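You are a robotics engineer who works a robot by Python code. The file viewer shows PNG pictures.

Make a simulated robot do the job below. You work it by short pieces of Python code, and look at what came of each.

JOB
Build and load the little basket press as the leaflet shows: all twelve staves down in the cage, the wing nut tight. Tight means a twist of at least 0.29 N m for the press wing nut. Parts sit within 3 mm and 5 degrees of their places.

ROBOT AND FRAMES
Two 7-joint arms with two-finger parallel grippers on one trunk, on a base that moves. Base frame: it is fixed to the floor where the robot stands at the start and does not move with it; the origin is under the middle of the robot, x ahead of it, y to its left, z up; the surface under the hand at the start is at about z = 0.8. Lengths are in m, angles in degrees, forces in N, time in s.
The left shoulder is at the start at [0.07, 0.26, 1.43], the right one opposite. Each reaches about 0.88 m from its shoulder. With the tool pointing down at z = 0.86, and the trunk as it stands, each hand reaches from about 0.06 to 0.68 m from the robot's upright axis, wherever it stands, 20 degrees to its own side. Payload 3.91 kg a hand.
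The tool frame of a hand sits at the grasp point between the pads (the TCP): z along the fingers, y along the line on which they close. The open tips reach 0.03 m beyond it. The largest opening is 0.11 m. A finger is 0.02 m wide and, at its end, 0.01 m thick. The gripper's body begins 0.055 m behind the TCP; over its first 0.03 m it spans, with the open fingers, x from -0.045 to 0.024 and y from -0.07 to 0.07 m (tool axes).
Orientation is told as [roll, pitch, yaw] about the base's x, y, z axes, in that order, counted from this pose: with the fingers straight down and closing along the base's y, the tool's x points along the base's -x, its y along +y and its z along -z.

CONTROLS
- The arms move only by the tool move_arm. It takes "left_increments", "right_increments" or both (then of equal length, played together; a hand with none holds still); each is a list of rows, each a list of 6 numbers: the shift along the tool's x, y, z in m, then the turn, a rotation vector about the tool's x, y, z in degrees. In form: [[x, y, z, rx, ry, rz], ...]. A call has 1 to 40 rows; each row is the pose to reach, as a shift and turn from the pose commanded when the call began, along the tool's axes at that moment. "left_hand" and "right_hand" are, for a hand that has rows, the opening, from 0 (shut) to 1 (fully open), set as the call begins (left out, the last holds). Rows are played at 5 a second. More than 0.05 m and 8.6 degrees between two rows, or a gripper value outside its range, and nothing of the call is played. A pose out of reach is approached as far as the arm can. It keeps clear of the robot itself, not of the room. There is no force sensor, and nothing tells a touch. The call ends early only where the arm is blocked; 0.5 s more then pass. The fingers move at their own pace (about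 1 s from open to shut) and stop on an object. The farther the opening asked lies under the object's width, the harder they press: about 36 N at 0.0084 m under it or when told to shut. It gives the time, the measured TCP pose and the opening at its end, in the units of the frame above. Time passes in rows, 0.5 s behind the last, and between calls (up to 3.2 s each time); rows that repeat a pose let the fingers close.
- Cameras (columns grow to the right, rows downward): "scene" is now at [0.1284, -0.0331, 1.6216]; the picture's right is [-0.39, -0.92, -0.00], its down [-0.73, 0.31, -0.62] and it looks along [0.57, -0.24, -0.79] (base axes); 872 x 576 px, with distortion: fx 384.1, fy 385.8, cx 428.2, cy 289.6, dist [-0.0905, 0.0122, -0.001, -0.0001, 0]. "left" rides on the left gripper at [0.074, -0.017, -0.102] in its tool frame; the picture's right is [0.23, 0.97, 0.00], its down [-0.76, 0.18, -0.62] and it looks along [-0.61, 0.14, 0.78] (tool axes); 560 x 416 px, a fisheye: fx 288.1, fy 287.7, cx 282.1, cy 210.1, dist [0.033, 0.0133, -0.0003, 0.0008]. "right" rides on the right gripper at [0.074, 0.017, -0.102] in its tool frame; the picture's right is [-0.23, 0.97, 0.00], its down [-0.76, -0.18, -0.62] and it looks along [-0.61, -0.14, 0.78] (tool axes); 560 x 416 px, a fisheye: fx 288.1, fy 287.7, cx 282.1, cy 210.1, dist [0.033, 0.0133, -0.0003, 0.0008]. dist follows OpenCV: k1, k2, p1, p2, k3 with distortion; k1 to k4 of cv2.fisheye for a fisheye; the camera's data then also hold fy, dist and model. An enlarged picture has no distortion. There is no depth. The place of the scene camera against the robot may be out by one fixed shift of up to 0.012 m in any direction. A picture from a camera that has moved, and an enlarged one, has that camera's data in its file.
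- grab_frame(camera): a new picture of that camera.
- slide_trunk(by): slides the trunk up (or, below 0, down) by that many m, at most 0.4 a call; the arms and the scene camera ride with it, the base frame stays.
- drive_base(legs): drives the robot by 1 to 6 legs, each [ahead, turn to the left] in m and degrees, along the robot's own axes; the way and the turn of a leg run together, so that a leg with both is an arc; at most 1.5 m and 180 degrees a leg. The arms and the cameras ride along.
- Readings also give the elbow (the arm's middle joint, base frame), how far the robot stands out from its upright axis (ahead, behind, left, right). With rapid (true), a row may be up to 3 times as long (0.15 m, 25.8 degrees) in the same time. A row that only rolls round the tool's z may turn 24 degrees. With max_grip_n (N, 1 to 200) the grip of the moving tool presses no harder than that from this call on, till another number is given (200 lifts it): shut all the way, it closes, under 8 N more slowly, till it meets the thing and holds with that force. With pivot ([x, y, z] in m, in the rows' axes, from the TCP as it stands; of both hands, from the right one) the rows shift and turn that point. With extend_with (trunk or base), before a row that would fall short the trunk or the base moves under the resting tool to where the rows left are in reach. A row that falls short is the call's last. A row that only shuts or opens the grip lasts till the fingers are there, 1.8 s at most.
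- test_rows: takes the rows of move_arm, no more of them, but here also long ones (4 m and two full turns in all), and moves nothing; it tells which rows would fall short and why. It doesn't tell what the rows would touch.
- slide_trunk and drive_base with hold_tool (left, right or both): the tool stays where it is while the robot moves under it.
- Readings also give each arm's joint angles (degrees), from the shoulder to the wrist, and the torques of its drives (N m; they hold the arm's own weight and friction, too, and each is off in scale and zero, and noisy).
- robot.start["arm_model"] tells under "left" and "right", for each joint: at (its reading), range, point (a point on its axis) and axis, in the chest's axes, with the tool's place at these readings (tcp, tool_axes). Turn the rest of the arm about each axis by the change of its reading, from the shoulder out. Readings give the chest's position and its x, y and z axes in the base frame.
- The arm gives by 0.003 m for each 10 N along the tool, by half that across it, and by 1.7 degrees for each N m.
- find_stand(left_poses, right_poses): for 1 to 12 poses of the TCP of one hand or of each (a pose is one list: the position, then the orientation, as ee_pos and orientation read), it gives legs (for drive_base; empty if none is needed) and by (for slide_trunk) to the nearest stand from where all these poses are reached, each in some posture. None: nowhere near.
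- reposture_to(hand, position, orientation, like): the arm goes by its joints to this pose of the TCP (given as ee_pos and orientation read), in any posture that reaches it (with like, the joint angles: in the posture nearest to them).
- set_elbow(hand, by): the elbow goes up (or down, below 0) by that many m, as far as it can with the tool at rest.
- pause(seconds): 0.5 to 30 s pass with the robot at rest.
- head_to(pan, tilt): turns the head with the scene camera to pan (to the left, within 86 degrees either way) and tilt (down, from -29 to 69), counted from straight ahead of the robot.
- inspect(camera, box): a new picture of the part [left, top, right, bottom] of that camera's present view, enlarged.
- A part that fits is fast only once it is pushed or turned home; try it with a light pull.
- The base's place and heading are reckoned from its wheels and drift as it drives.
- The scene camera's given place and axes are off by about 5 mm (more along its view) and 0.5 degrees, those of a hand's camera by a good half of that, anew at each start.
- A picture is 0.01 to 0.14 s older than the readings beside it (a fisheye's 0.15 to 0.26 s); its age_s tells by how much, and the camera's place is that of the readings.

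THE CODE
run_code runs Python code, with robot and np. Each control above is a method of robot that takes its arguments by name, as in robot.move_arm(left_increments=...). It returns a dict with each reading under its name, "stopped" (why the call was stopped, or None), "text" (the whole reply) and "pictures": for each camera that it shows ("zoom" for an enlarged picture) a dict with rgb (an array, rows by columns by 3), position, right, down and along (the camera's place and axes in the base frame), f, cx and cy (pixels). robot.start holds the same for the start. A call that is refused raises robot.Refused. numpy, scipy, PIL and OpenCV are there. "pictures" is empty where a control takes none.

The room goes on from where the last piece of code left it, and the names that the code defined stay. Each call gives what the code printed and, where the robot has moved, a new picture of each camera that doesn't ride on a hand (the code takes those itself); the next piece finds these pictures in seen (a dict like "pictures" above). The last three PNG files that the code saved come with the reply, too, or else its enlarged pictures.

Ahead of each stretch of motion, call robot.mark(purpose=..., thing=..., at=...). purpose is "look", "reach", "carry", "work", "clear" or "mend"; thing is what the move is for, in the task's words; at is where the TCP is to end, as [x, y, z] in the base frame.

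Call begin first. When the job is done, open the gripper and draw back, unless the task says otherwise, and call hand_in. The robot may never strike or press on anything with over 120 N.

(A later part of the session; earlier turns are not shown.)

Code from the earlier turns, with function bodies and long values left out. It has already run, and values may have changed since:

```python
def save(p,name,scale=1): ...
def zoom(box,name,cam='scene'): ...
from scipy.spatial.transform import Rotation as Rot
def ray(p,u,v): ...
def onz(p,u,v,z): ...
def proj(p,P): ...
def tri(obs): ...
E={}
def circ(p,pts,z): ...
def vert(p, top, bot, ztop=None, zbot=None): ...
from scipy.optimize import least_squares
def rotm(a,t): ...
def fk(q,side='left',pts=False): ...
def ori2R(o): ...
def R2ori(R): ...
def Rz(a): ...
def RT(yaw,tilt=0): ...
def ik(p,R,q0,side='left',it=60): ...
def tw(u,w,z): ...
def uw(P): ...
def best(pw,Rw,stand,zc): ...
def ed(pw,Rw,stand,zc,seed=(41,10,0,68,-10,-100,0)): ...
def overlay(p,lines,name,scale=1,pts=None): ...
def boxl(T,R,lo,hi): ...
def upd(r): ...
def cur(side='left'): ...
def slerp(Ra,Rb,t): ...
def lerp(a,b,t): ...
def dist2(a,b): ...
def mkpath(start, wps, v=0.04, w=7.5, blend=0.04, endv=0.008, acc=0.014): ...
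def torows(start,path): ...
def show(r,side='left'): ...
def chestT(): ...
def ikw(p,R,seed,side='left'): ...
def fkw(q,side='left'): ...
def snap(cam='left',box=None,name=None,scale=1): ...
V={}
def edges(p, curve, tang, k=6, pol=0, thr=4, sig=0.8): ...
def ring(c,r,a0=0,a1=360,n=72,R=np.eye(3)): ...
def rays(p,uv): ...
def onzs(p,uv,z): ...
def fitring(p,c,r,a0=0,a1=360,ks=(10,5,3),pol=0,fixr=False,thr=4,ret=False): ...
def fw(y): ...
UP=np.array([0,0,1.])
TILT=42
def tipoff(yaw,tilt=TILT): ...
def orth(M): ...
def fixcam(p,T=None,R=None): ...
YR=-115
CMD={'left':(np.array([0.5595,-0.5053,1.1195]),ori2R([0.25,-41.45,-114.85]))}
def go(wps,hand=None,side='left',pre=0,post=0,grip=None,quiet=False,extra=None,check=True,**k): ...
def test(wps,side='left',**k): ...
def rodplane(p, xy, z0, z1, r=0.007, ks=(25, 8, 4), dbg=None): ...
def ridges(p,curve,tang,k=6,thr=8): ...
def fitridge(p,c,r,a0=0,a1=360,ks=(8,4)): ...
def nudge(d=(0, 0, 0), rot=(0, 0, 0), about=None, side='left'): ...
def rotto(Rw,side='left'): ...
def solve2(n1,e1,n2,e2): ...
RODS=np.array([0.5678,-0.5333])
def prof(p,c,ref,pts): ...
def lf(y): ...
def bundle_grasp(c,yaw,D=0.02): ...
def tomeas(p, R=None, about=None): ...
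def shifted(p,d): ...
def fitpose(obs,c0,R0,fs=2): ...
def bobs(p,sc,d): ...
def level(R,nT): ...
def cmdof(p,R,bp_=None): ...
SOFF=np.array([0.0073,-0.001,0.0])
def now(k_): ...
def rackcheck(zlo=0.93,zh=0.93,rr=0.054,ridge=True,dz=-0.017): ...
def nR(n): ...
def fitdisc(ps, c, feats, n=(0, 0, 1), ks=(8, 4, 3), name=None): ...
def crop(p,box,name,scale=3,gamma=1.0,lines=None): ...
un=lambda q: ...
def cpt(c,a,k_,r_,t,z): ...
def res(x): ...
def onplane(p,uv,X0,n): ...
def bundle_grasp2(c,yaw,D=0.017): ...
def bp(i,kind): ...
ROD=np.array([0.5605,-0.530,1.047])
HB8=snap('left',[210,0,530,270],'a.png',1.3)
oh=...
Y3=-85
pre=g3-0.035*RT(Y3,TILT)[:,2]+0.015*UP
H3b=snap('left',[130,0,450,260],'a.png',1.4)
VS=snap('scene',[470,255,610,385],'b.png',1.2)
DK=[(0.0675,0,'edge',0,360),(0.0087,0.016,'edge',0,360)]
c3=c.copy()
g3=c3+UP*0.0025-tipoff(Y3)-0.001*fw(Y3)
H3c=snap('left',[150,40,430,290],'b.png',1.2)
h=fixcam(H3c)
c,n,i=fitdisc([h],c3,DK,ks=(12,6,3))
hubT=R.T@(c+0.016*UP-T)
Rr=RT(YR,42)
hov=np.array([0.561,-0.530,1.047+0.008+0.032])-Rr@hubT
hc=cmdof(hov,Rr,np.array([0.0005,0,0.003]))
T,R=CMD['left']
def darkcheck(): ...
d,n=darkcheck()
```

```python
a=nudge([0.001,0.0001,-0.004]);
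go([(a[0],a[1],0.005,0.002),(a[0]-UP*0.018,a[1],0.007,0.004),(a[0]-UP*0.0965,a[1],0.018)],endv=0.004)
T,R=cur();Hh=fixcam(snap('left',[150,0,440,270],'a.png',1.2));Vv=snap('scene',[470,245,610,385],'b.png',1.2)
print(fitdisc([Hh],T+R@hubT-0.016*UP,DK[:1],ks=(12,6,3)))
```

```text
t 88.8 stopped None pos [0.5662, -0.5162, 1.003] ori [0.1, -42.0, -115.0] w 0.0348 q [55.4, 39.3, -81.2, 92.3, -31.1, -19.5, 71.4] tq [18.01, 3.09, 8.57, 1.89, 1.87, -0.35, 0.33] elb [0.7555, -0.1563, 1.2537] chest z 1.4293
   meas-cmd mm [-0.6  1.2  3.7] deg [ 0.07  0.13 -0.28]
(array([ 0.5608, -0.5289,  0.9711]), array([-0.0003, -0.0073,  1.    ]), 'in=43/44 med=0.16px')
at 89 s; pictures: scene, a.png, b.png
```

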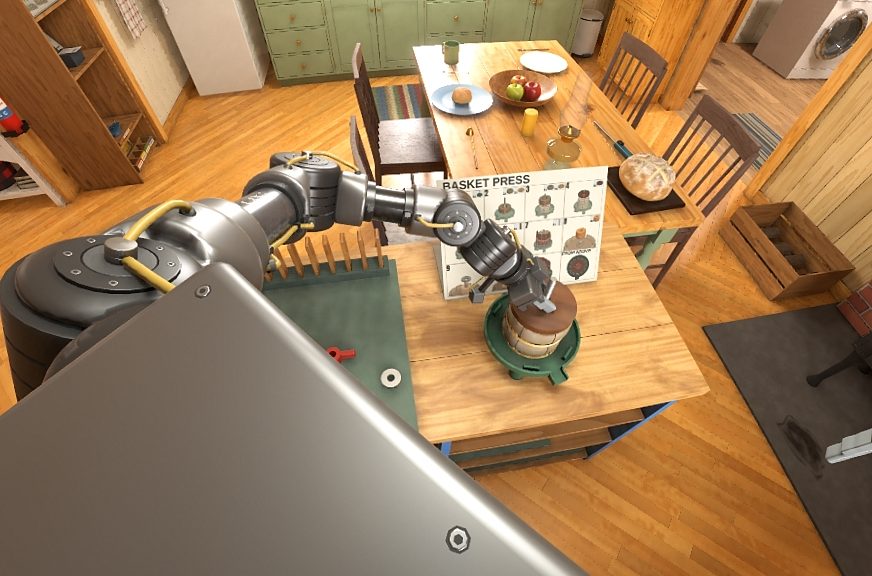

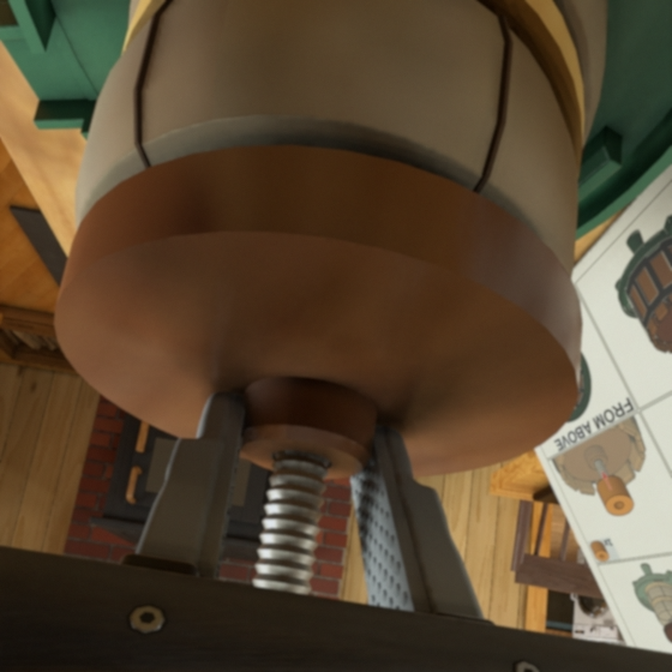

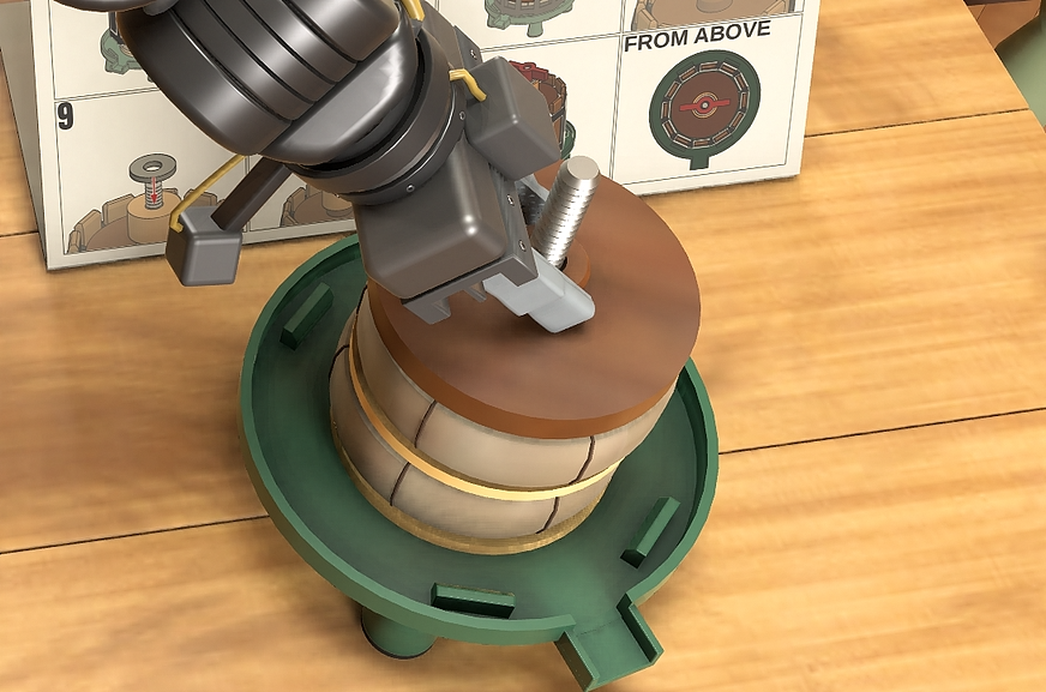

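```python
def gam(p,g=0.5):
    q={k:v for k,v in p.items() if not k.startswith('_g')};q['rgb']=(np.asarray(p['rgb']).astype(float)/255)**g*255;return q
def fitmodel(ps,segs,c,R,ks=(8,4,2.5),free=(1,1,1,1,1,1),n=8,thr=3,name=None,scale=1.3,prior=None,sig=0.8):
    # segs: list of (A,B) or (A,B,pol) in the model frame; edge-based pose fit over several pictures
    c=np.array(c,float);free=np.array(free,bool);ts=np.linspace(0.12,0.88,n)
    M=np.concatenate([np.array(s[0])+np.outer(ts,np.array(s[1])-np.array(s[0])) for s in segs])
    TG=np.concatenate([np.tile((np.array(s[1])-np.array(s[0]))/np.linalg.norm(np.array(s[1])-np.array(s[0])),(n,1)) for s in segs])
    for k in ks:
        data=[]
        for p in ps:
            uv,i=edges(p,M@R.T+c,TG@R.T,k=k,thr=thr,sig=sig)
            if len(i)==0: continue
            X=M[i]@R.T+c;t=proj(p,X+TG[i]@R.T*1e-3)-proj(p,X);t/=np.linalg.norm(t,axis=1)[:,None];data.append((p,uv,i,np.c_[t[:,1],-t[:,0]]))
        def un_(y): x=np.zeros(6);x[free]=y;return c+x[:3],Rot.from_rotvec(x[3:]).as_matrix()@R
        def res(y):
            cc,RR=un_(y);return np.concatenate([((proj(p,M[i]@RR.T+cc)-uv)*nn).sum(1) for p,uv,i,nn in data])
        s=least_squares(res,np.zeros(free.sum()),loss='cauchy',f_scale=max(0.5,k/6),x_scale=np.array([1,1,1,12,12,12])[free]*1e-3);c,R=un_(s.x)
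    if name: overlay(ps[0],[(np.array([s_[0],s_[1]])@R.T+c,'red') for s_ in segs],name,scale)
    return c,R,'in=%d/%d of %d med=%.2fpx'%((np.abs(s.fun)<1.2).sum(),len(s.fun),len(M)*len(ps),np.median(np.abs(s.fun)))
def yawof(R): return np.degrees(np.arctan2(R[1,0],R[0,0]))
# lug long edges in the empty-tray picture
p=shifted(V['base'],SOFF);crop(p,(200,90,660,500),'a.png',2.4)
for a,b in [((388,135),(455,141)),((249,211),(288,165)),((384,460),(461,472)),((583,423),(623,369))]:
    A_,B_=onz(p,*a,0.849),onz(p,*b,0.849);print(np.degrees(np.arctan2(*(B_-A_)[1::-1]))%30)
cC=np.array([0.9113,0.1069,0])+[-0.003,0.0115,0.922];aC=-19.0
gC=cC+0.0785*fw(aC)+UP*(0.03-0.016);YC=aC-90
T,R=CMD['left']
route=[(T-0.06*fw(YR)+0.045*UP,R,0.03),(np.array([0.80,-0.15,1.06]),RT(-112,15)),(gC+0.045*UP,RT(YC,0))]
test(route,blend=0.08)
gP=np.array([0.5608,-0.529,0])+0.0785*fw(-6.1)
test(route+[(gC,RT(YC,0)),(gC+[-0.02,0,0.1],RT(YC,0)),(gP+[0.05,0.22,1.195],RT(-100,0)),(gP+[0,0,1.195],RT(-96.1,0)),(gP+[0,0,1.0],RT(-96.1,0))],blend=0.03)
```

```text
26.575210723891004
23.40029213484189
23.133998960162018
21.127839117874473
22 every row is in reach
40 every row is in reach
at 89 s; pictures: scene, a.png
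```

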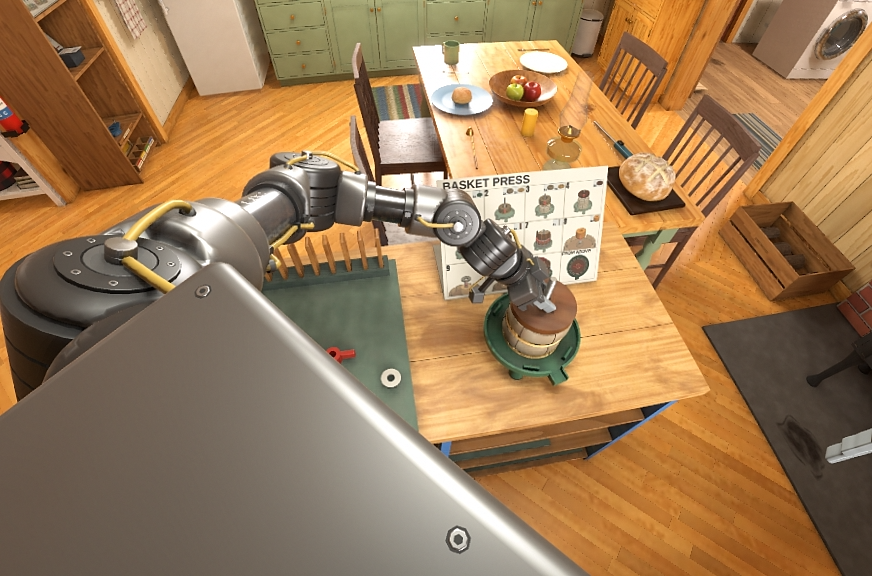

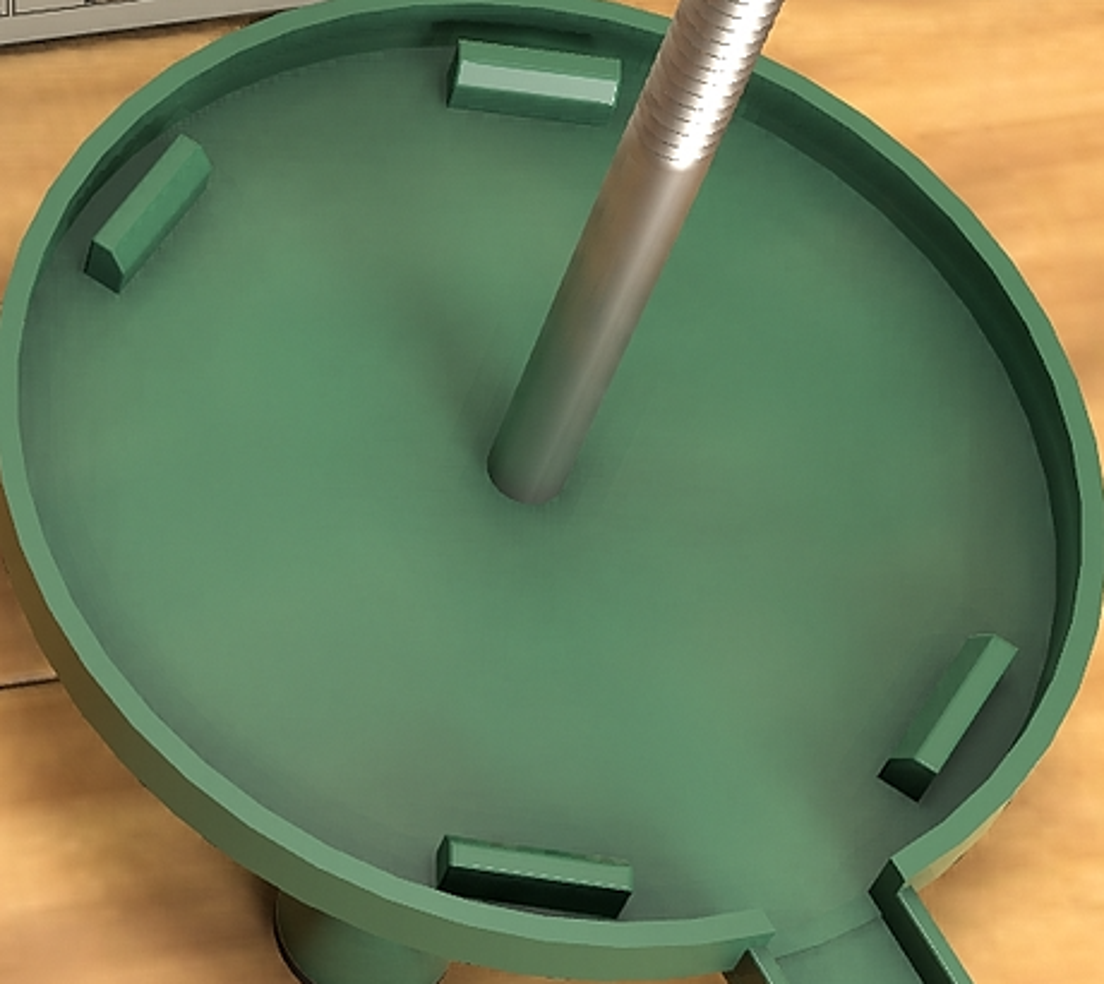

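```python
pp=[(np.array(q)+0.5)/2.4-0.5+[200,90] for q in [(458,40),(621,57),(92,239),(184,135),(449,866),(633,892),(937,771),(1018,649)]]
X=np.array([onz(p,*q,0.858)[:2] for q in pp]);c0=X.mean(0);ang=np.degrees(np.arctan2(*(X-c0).T[::-1]));print(c0,np.linalg.norm(X-c0,axis=1),ang.reshape(4,2).mean(1)%30)
ABASE=float((ang.reshape(4,2).mean(1)%30).mean())-30;print(ABASE)
robot.mark(purpose='clear',thing='dark pressing plate',at=list(CMD['left'][0]-0.06*fw(YR)+0.045*UP))
go([],hand=0.44,post=1,quiet=True)
robot.mark(purpose='reach',thing='cage',at=list(gC))
route[-1]=cmdof(gC+0.05*UP-0.002*fw(aC),RT(YC,0),np.array([0,0,0.004]))
go(route,blend=0.08)
HC=snap('left',name='b.png',scale=1.4);HCa=gam(fixcam(snap('left',[20,0,380,260])))
def cagesegs(ks=range(12),ri=0.0713,ro=0.085,hw=0.016):
    S=[]
    for k_ in ks:
        q=[cpt((0,0),0,k_,r_,t,0) for r_,t in((ri,-hw),(ri,hw),(ro,hw),(ro,-hw))];S+=[(q[i],q[(i+1)%4]) for i in range(4)]
    return S
overlay(HCa,[(np.array(s_)@Rz(aC).T+cC,'red') for s_ in cagesegs()],'a.png',1.6)
```

```text
[ 0.5602 -0.532 ] [0.0981 0.099  0.098  0.0972 0.0986 0.0984 0.0976 0.0979] [23.9768 23.8624 23.8212 23.9112]
-6.107093481053965
t 94.2 stopped None pos [0.981, 0.0936, 0.9854] ori [-0.3, 0.0, -108.9] w 0.0489 q [41.8, 92.4, -97.0, 70.2, -37.2, 18.0, 34.8] tq [2.49, 19.7, 3.0, -3.47, -0.15, -0.34, 0.41] elb [0.8102, 0.14, 1.417] chest z 1.4301
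   meas-cmd mm [0.4 0.1 3.4] deg [ 0.2   0.48 -0.25]
at 94 s; pictures: scene, b.png, a.png
```

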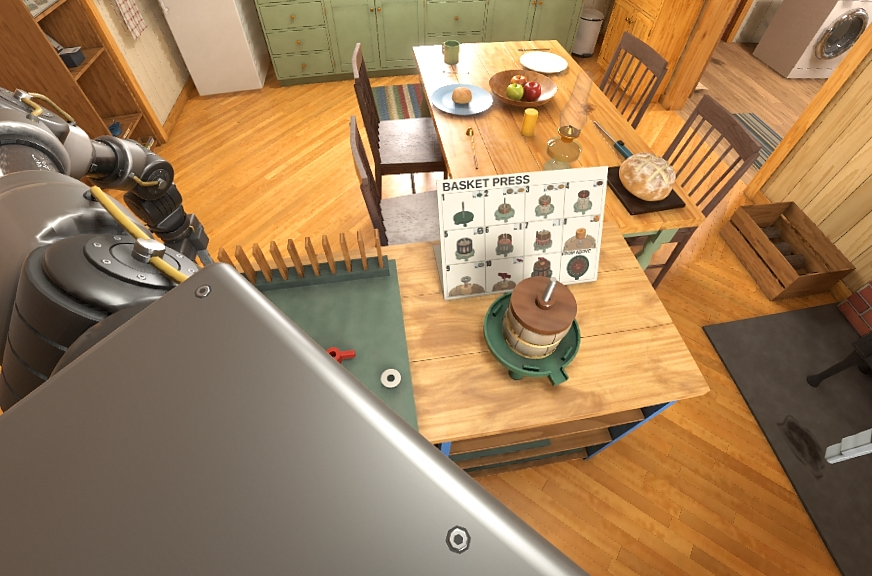

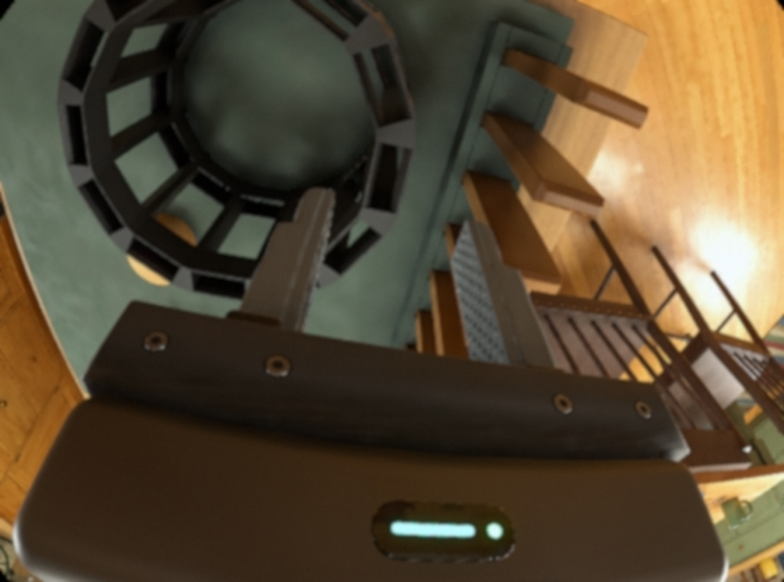

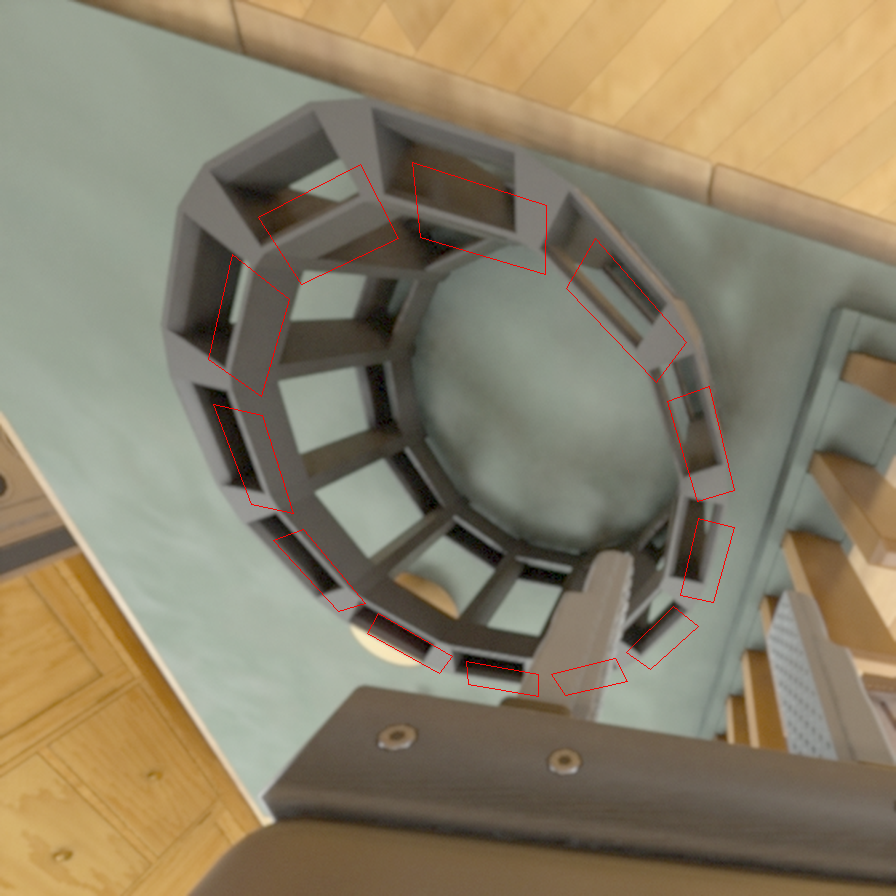

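```python
def slotc(k_,ri=0.0713,ro=0.085,hw=0.016): return [cpt((0,0),0,k_,r_,t,0) for r_,t in((ri,-hw),(ri,hw),(ro,hw),(ro,-hw))]
M=slotc(3)+slotc(4)+slotc(0)+[slotc(9)[0],slotc(9)[3]]
uv=np.array([(516,232),(385,193),(371,107),(516,151),(359,195),(262,245),(213,178),(315,108),(672,575),(690,498),(722,505),(700,582),(457,653),(455,673)])/1.6
c,Rc,e=fitpose([(HCa,M,uv)],cC,Rz(aC));print(c,yawof(Rc),Rc[:,2],e)
c,Rc,e=fitmodel([HCa],cagesegs([0,1,2,3,4,5,6,7,8,9,11]),c,Rc,ks=(4,2.5,2),name='a.png',scale=1.6);print(c,yawof(Rc),Rc[:,2],e)
HSt=fixcam(snap('left',[300,0,500,260],'b.png',1.4))
```

```text
[0.9055 0.1266 0.924 ] -18.1762987774655 [-0.006  -0.0108  0.9999] 1.44
[0.9046 0.1267 0.9232] -18.408738434786734 [ 0.0147 -0.014   0.9998] in=237/238 of 352 med=0.29px
at 94 s; pictures: a.png, b.png
```

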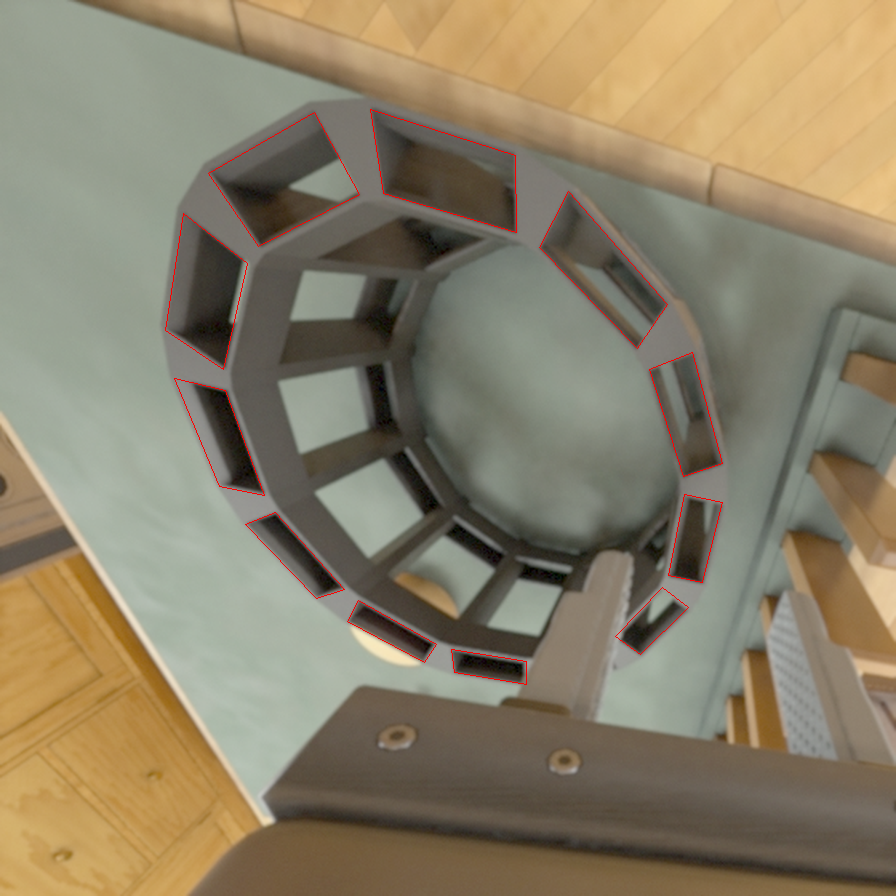

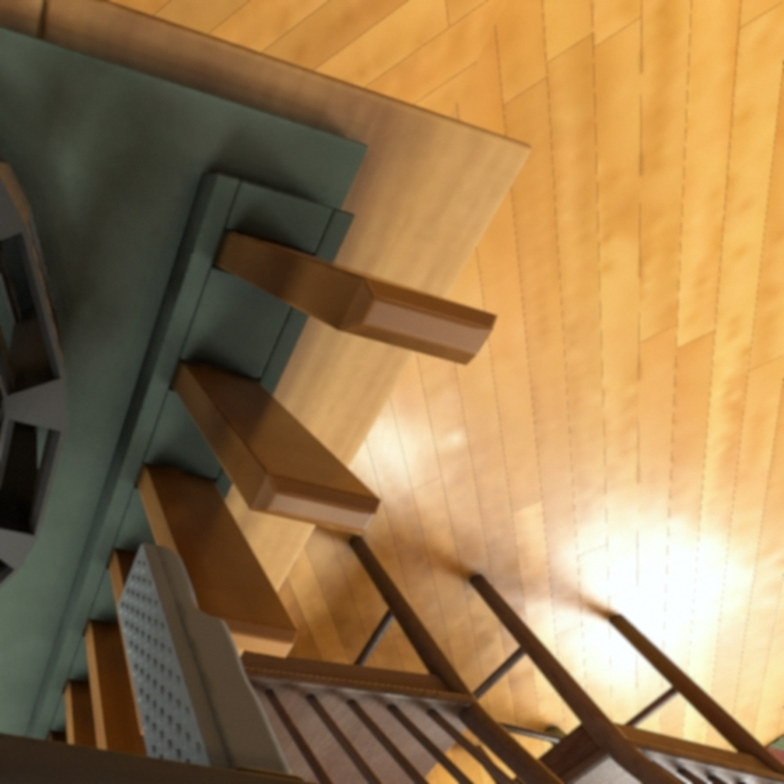

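```python
cC,Rc,e=fitmodel([HCa],cagesegs([0,1,2,3,4,5,6,7,8,9,11]),c,Rz(-18.3),ks=(3,2),free=(1,1,1,0,0,1));aC=yawof(Rc);print(cC,aC,e)
YC=aC-90;gC=cC+0.0783*fw(aC)+UP*(0.03-0.0165)
a=tomeas(gC,RT(YC,0))
go([(a[0]+UP*0.022,a[1],None,0.01),a],v=0.016,hand=0.36)
go([],hand=0,post=1)
T,R=cur();HCb=gam(fixcam(snap('left',[0,0,400,280])));CS=cagesegs([1,2,3,4,5,6,7,8,9])
c1_,R1_,e=fitmodel([HCb],CS,cC,Rz(aC),ks=(10,6,3,2),name='b.png',scale=1.4);print(c1_,yawof(R1_),R1_[:,2],e)
robot.mark(purpose='carry',thing='cage',at=[0.639,-0.537,1.0])
go([nudge([-0.006,0,0.05])],v=0.016)
T2,R2=cur();HCc=gam(fixcam(snap('left',[0,0,400,280])))
overlay(HCc,[((np.array(s_)@R1_.T+c1_-T)@R@R2.T+T2,'red') for s_ in CS],'a.png',1.6)
```

```text
[0.9044 0.1267 0.9239] -18.432885319310166 in=233/233 of 352 med=0.38px
t 95.5 stopped None pos [0.9788, 0.1002, 0.9359] ori [0.3, -0.1, -108.5] w 0.0398 q [36.2, 86.5, -101.4, 64.3, -26.4, 20.3, 39.7] tq [2.01, 21.95, 1.64, -4.07, 0.02, -0.46, 0.33] elb [0.8171, 0.119, 1.3857] chest z 1.4301
   meas-cmd mm [ 0.4 -1.6  1.9] deg [ 0.    0.23 -0.32]
t 96.3 stopped None pos [0.979, 0.1008, 0.9374] ori [0.2, -0.1, -108.5] w 0.0166 q [36.2, 86.5, -101.3, 64.3, -26.5, 20.4, 39.7] tq [2.65, 21.55, 2.4, -4.06, 0.09, -0.52, 0.35] elb [0.8171, 0.119, 1.3857] chest z 1.4301
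   meas-cmd mm [ 0.6 -1.   3.4] deg [ 0.04  0.33 -0.32]
[0.9056 0.1265 0.924 ] -18.610492331645798 [ 0.0046 -0.0009  1.    ] in=196/196 of 288 med=0.46px
t 98.4 stopped None pos [0.9769, 0.1006, 0.9849] ori [0.4, -0.3, -108.4] w 0.0166 q [39.3, 93.8, -96.7, 72.5, -33.8, 17.4, 36.8] tq [1.67, 25.01, 3.36, -4.31, -0.57, 0.04, 0.27] elb [0.8062, 0.1442, 1.4233] chest z 1.4301
   meas-cmd mm [ 4.5 -1.2  0.9] deg [-0.22  0.2  -0.22]
at 98 s; pictures: scene, b.png, a.png
```

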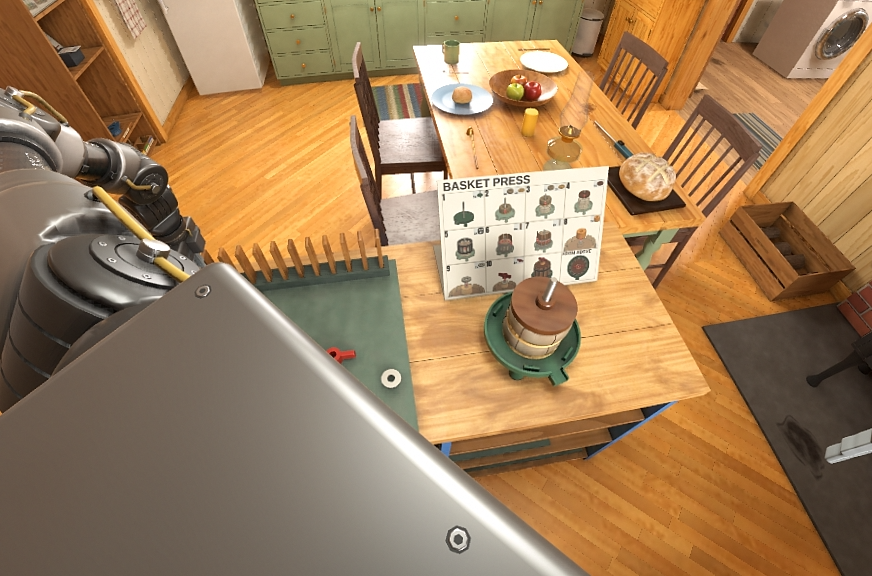

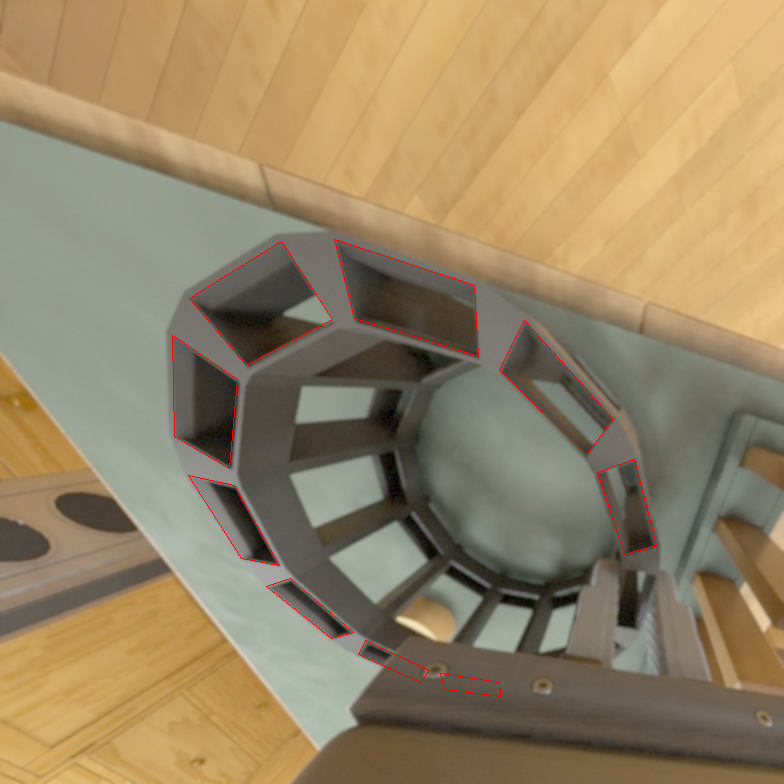

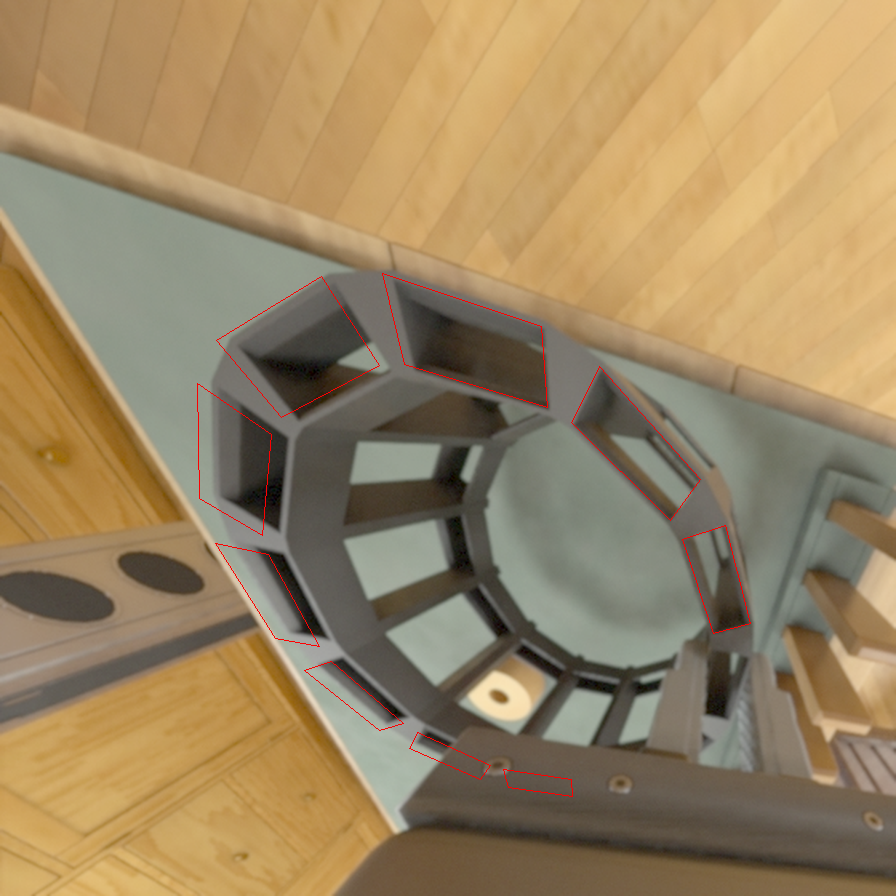

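```python
CS=cagesegs([1,2,3,4,5,6,7])
def cagefit(p,c0,R0,piv,ax,angs=(0,1.5,3,4.5),name='a.png'):
    best=None
    for an in angs:
        dR=rotm(ax,np.radians(an));c,Rr,e=fitmodel([p],CS,piv+dR@(c0-piv),dR@R0,ks=(5,3,2));n_in=int(e.split('=')[1].split('/')[0])
        if best is None or n_in>best[0]: best=(n_in,c,Rr,e)
    _,c,Rr,e=best;c,Rr,e=fitmodel([p],CS,c,Rr,ks=(2.5,2),name=name,scale=1.5);print(c,round(yawof(Rr),2),Rr[:,2],e);return c,Rr
c0=T2+R2@R.T@(c1_-T);R0=R2@R.T@R1_
c2_,R2_=cagefit(HCc,c0,R0,T2+R2[:,2]*0.022,fw(YC))
print(np.degrees(Rot.from_matrix(R2_@R0.T).as_rotvec()),c2_-c0)
cT=R2.T@(c2_-T2);RcT=R2.T@R2_
```

```text
[0.902  0.1261 0.9677] -18.97 [-0.023   0.0142  0.9996] in=177/177 of 224 med=0.30px
[-0.6072 -1.4549 -0.4621] [-0.0015  0.     -0.0036]
at 98 s; pictures: a.png
```

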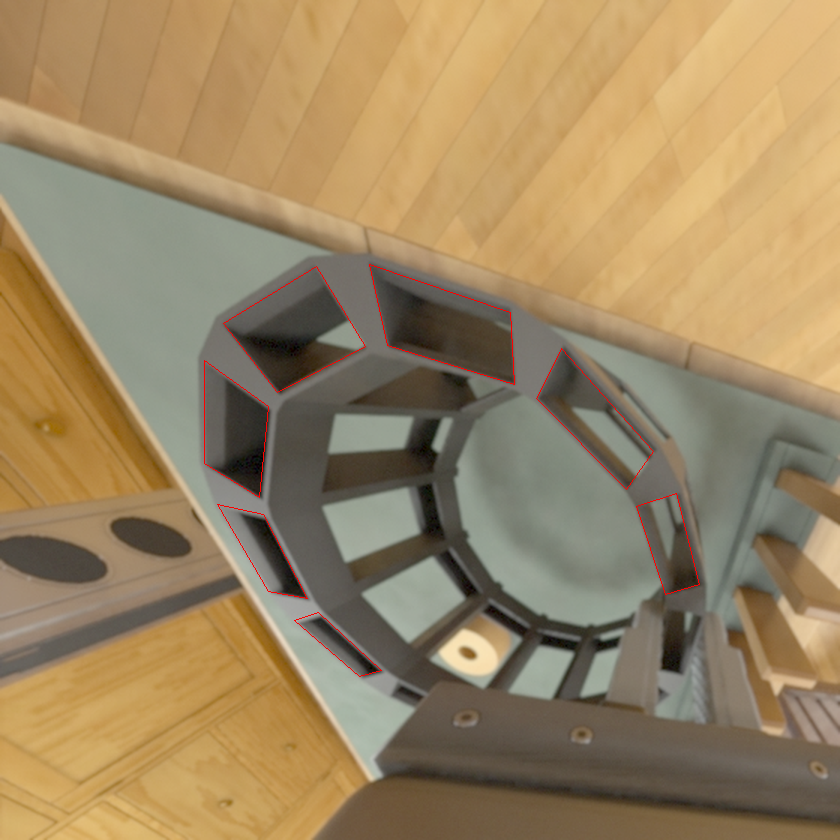

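```python
def hseg(k_,r_,z,hw=0.015): return (cpt((0,0),0,k_,r_,-hw,z),cpt((0,0),0,k_,r_,hw,z))
def nin(e): return int(e.split('=')[1].split('/')[0])
# calibrate the inner bottom edge on the picture with the cage standing on the mat
for p_,cc,RR in ((HCa,cC,Rz(aC)),(HCb,np.array([0.9056,0.1265,0.924]),Rz(-18.6))):
    out=[]
    for k_ in (3,4,5,6,7,8,9):
        A_,B_=hseg(k_,0.070,-0.1113,0.011);C_=(np.outer(np.linspace(0,1,8),B_-A_)+A_)@RR.T+cc;uv,i=edges(p_,C_,np.tile(RR@(B_-A_)/0.022,(8,1)),k=5)
        X=(onzs(p_,uv,cc[2]-0.1113)-cc)@RR;out.append(round(float(np.median(X@fw(30*k_))),4))
    print(out)
CS=cagesegs([1,2,3,4,5,6,7])+[hseg(k_,0.070,-0.1113,0.012) for k_ in (2,3,4,5,6,7,8,9,10)]
c1_,R1_,e=fitmodel([HCb],CS,c1_,Rz(-18.6),ks=(4,3,2),name='b.png',scale=1.4);print(c1_,yawof(R1_),R1_[:,2],e)
c0=T2+R2@R.T@(c1_-T);R0=R2@R.T@R1_
c2_,R2_=cagefit(HCc,c0,R0,T2+R2[:,2]*0.022,fw(YC),angs=(1.5,2,2.5,3,3.5))
print(np.degrees(Rot.from_matrix(R2_@R0.T).as_rotvec()),c2_-c0)
cT=R2.T@(c2_-T2);RcT=R2.T@R2_
```

```text
[0.0698, 0.0715, 0.0711, 0.069, 0.0704, 0.0697, 0.0687]
[0.0676, 0.0701, 0.0701, 0.0701, 0.0711, 0.0712, 0.0708]
[0.9052 0.1266 0.9239] -18.832676196760087 [0.0033 0.0034 1.    ] in=234/234 of 296 med=0.34px
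[0.9021 0.1262 0.968 ] -18.96 [-0.0248  0.0183  0.9995] in=237/237 of 296 med=0.32px
[-0.6008 -1.4884 -0.2264] [-0.001  -0.0001 -0.0032]
at 98 s; pictures: b.png, a.png
```

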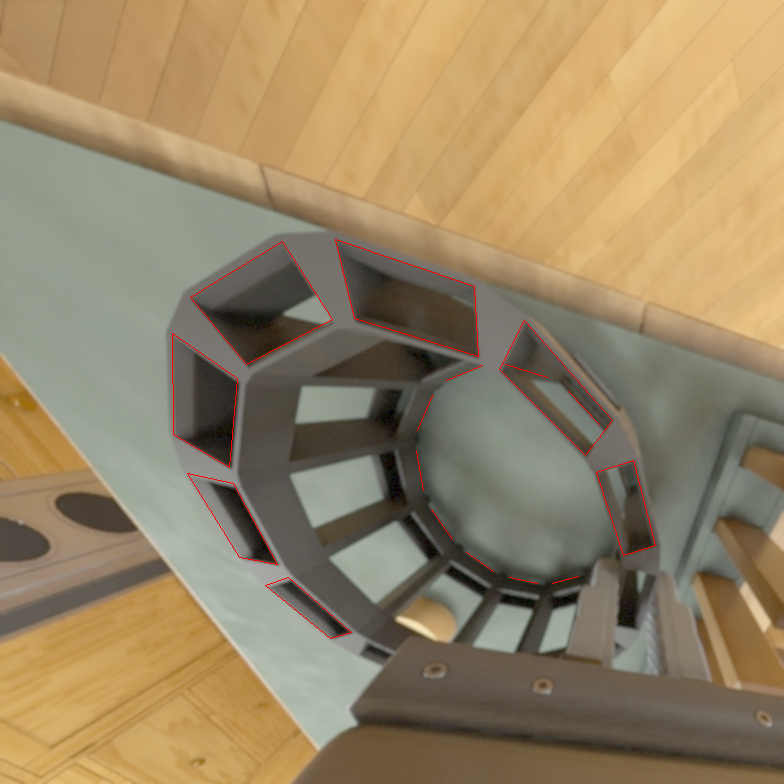

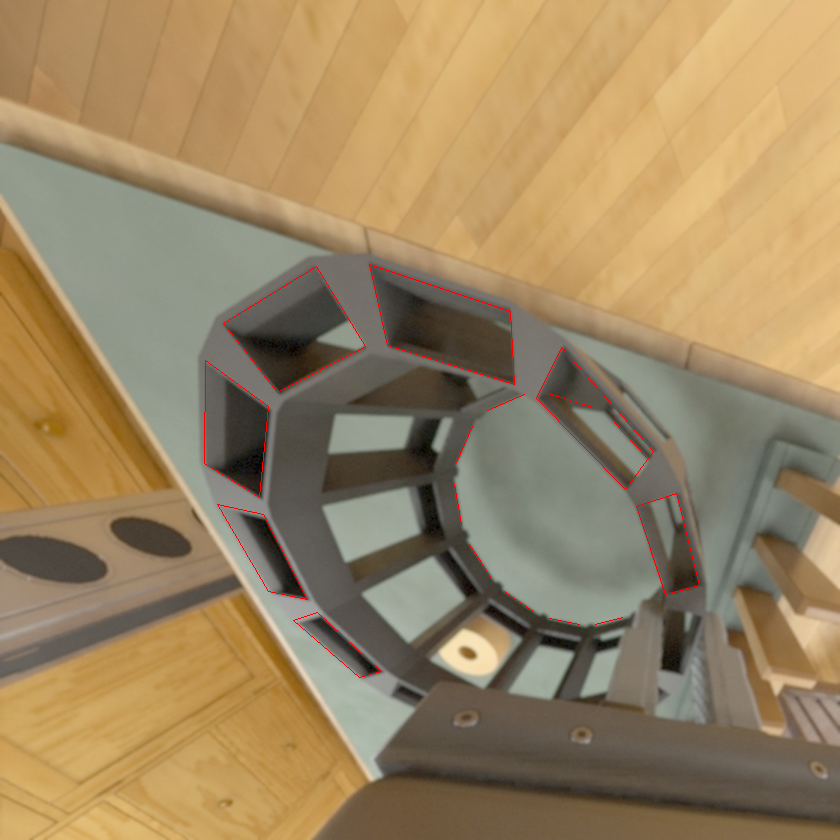

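```python
AX=np.array([0.5608,-0.529,0]);Rg=Rz(ABASE)@RcT.T;print(R2ori(Rg))
def cagepose(ztop): return cmdof(AX+UP*ztop-Rg@cT,Rg,np.array([0.0005,0.0005,0.0015]))
hi=cagepose(1.183);lo=cagepose(0.970+0.016+0.114)
T,R=CMD['left']
go([(T+[-0.06,-0.03,0.06],R,0.03),(hi[0]+[0.06,0.2,0.004],slerp(R,hi[1],0.75)),(hi[0],hi[1],None,0.018),(lo[0],lo[1],0.022)],blend=0.08,v=0.035)
T3,R3=cur();HCd=gam(fixcam(snap('left',[0,0,400,280])))
c3_,R3_=cagefit(HCd,T3+R3@cT,R3@RcT,T3+R3[:,2]*0.022,fw(-96),angs=(0,1,2))
VC=snap('scene',[470,225,640,385],'b.png',1.3)
```

```text
[ -1.2795   0.2482 -95.5414]
t 106.0 stopped None pos [0.6403, -0.5371, 1.1172] ori [-1.3, 0.3, -95.4] w 0.0186 q [97.1, 15.8, -120.5, 65.3, -66.3, 19.2, 113.4] tq [28.71, -0.6, 7.36, -4.1, 0.19, 0.51, 0.29] elb [0.6737, -0.3123, 1.4619] chest z 1.4294
   meas-cmd mm [0.9 0.9 4.1] deg [ 0.15  0.22 -0.21]
[ 0.5614 -0.5288  1.0987] -5.63 [-0.002   0.0037  1.    ] in=125/125 of 296 med=0.35px
at 106 s; pictures: scene, a.png, b.png
```

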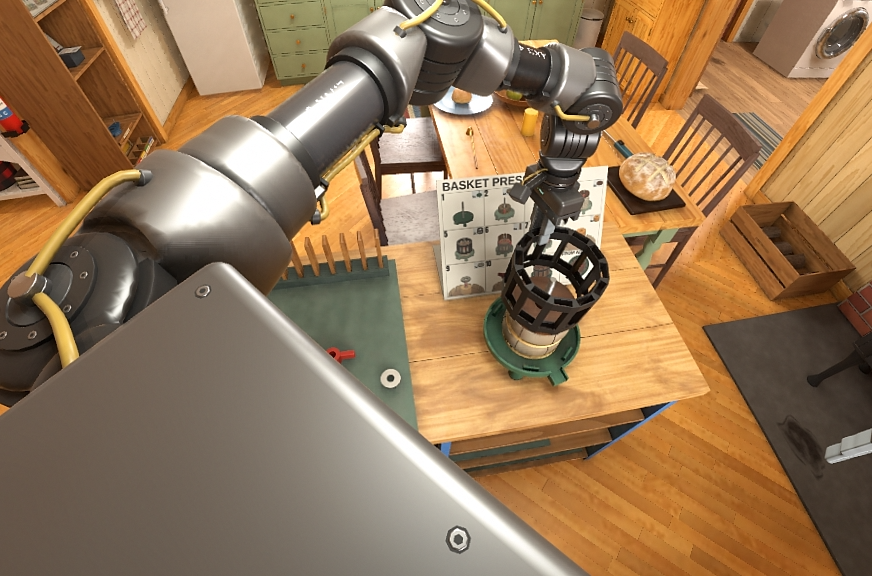

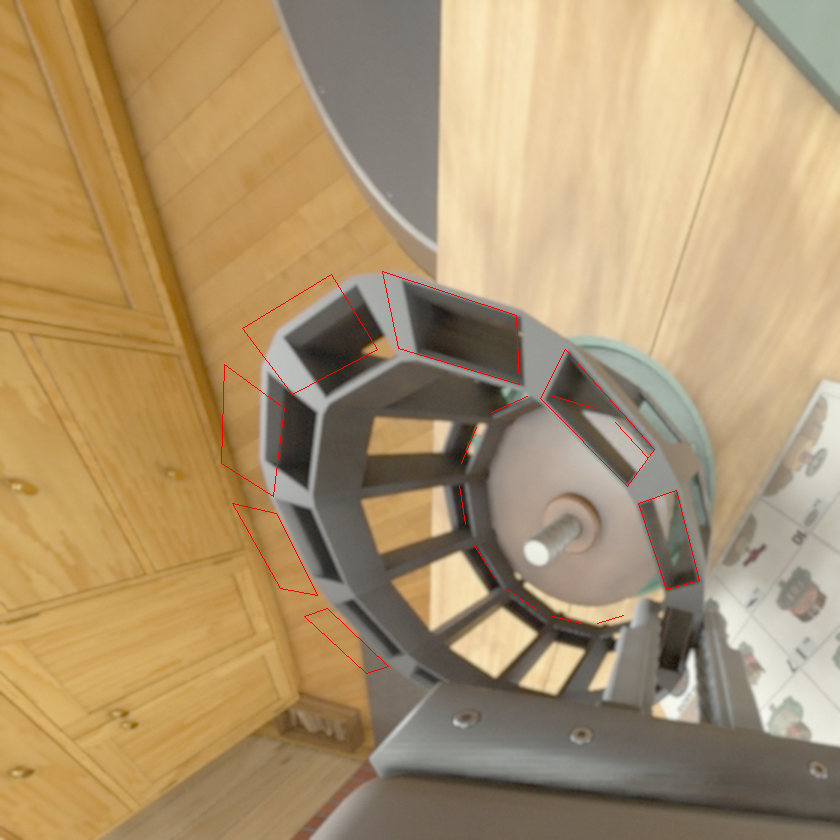

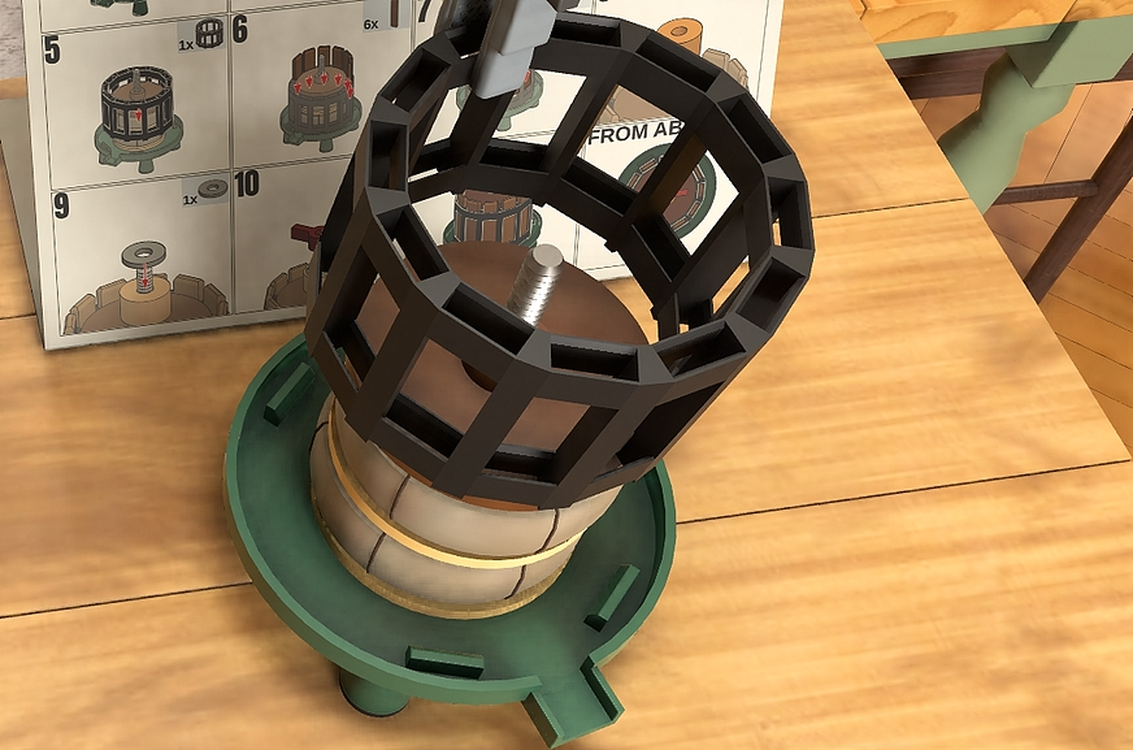

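```python
c3_,R3_=cagefit(HCd,T3+R3@cT,R3@RcT,T3+R3[:,2]*0.022,fw(-96),angs=(4,4.7,5.4,6,6.7,7.4,8,9,10))
print('bottom centre',c3_-0.113*R3_[:,2],'tilt',np.degrees(np.arccos(R3_[2,2])))
Vg=gam(shifted(VC,SOFF+[-0.0005,-0.003,0]));CA=cagesegs([1,2,3,4,5,6,7,8,9,10,11])
c4,R4,e=fitmodel([Vg],CA,c3_,R3_,ks=(10,6,3,2),name='b.png');print(c4,yawof(R4),R4[:,2],e,c4-0.113*R4[:,2])
print('dark in hand cam',fitring(HCd,[0.5608,-0.529,0.986],0.0163,a0=-20,a1=160,ks=(5,3),thr=2),onz(HCd,536/1.5,553/1.5,1.047))
```

```text
[ 0.5615 -0.5285  1.094 ] -5.9 [-0.1059  0.0137  0.9943] in=232/232 of 296 med=0.30px
bottom centre [ 0.5734 -0.53    0.9817] tilt 6.1314391473175816
[ 0.5591 -0.5319  1.0923] -5.299146110777938 [-0.1109  0.0098  0.9938] in=282/282 of 352 med=0.10px [ 0.5717 -0.533   0.98  ]
dark in hand cam (array([ 0.5622, -0.5252,  0.986 ]), np.float64(0.0169), 'n=68/68 rms=0.41mm') [ 0.5613 -0.5255  1.047 ]
at 106 s; pictures: a.png, b.png
```

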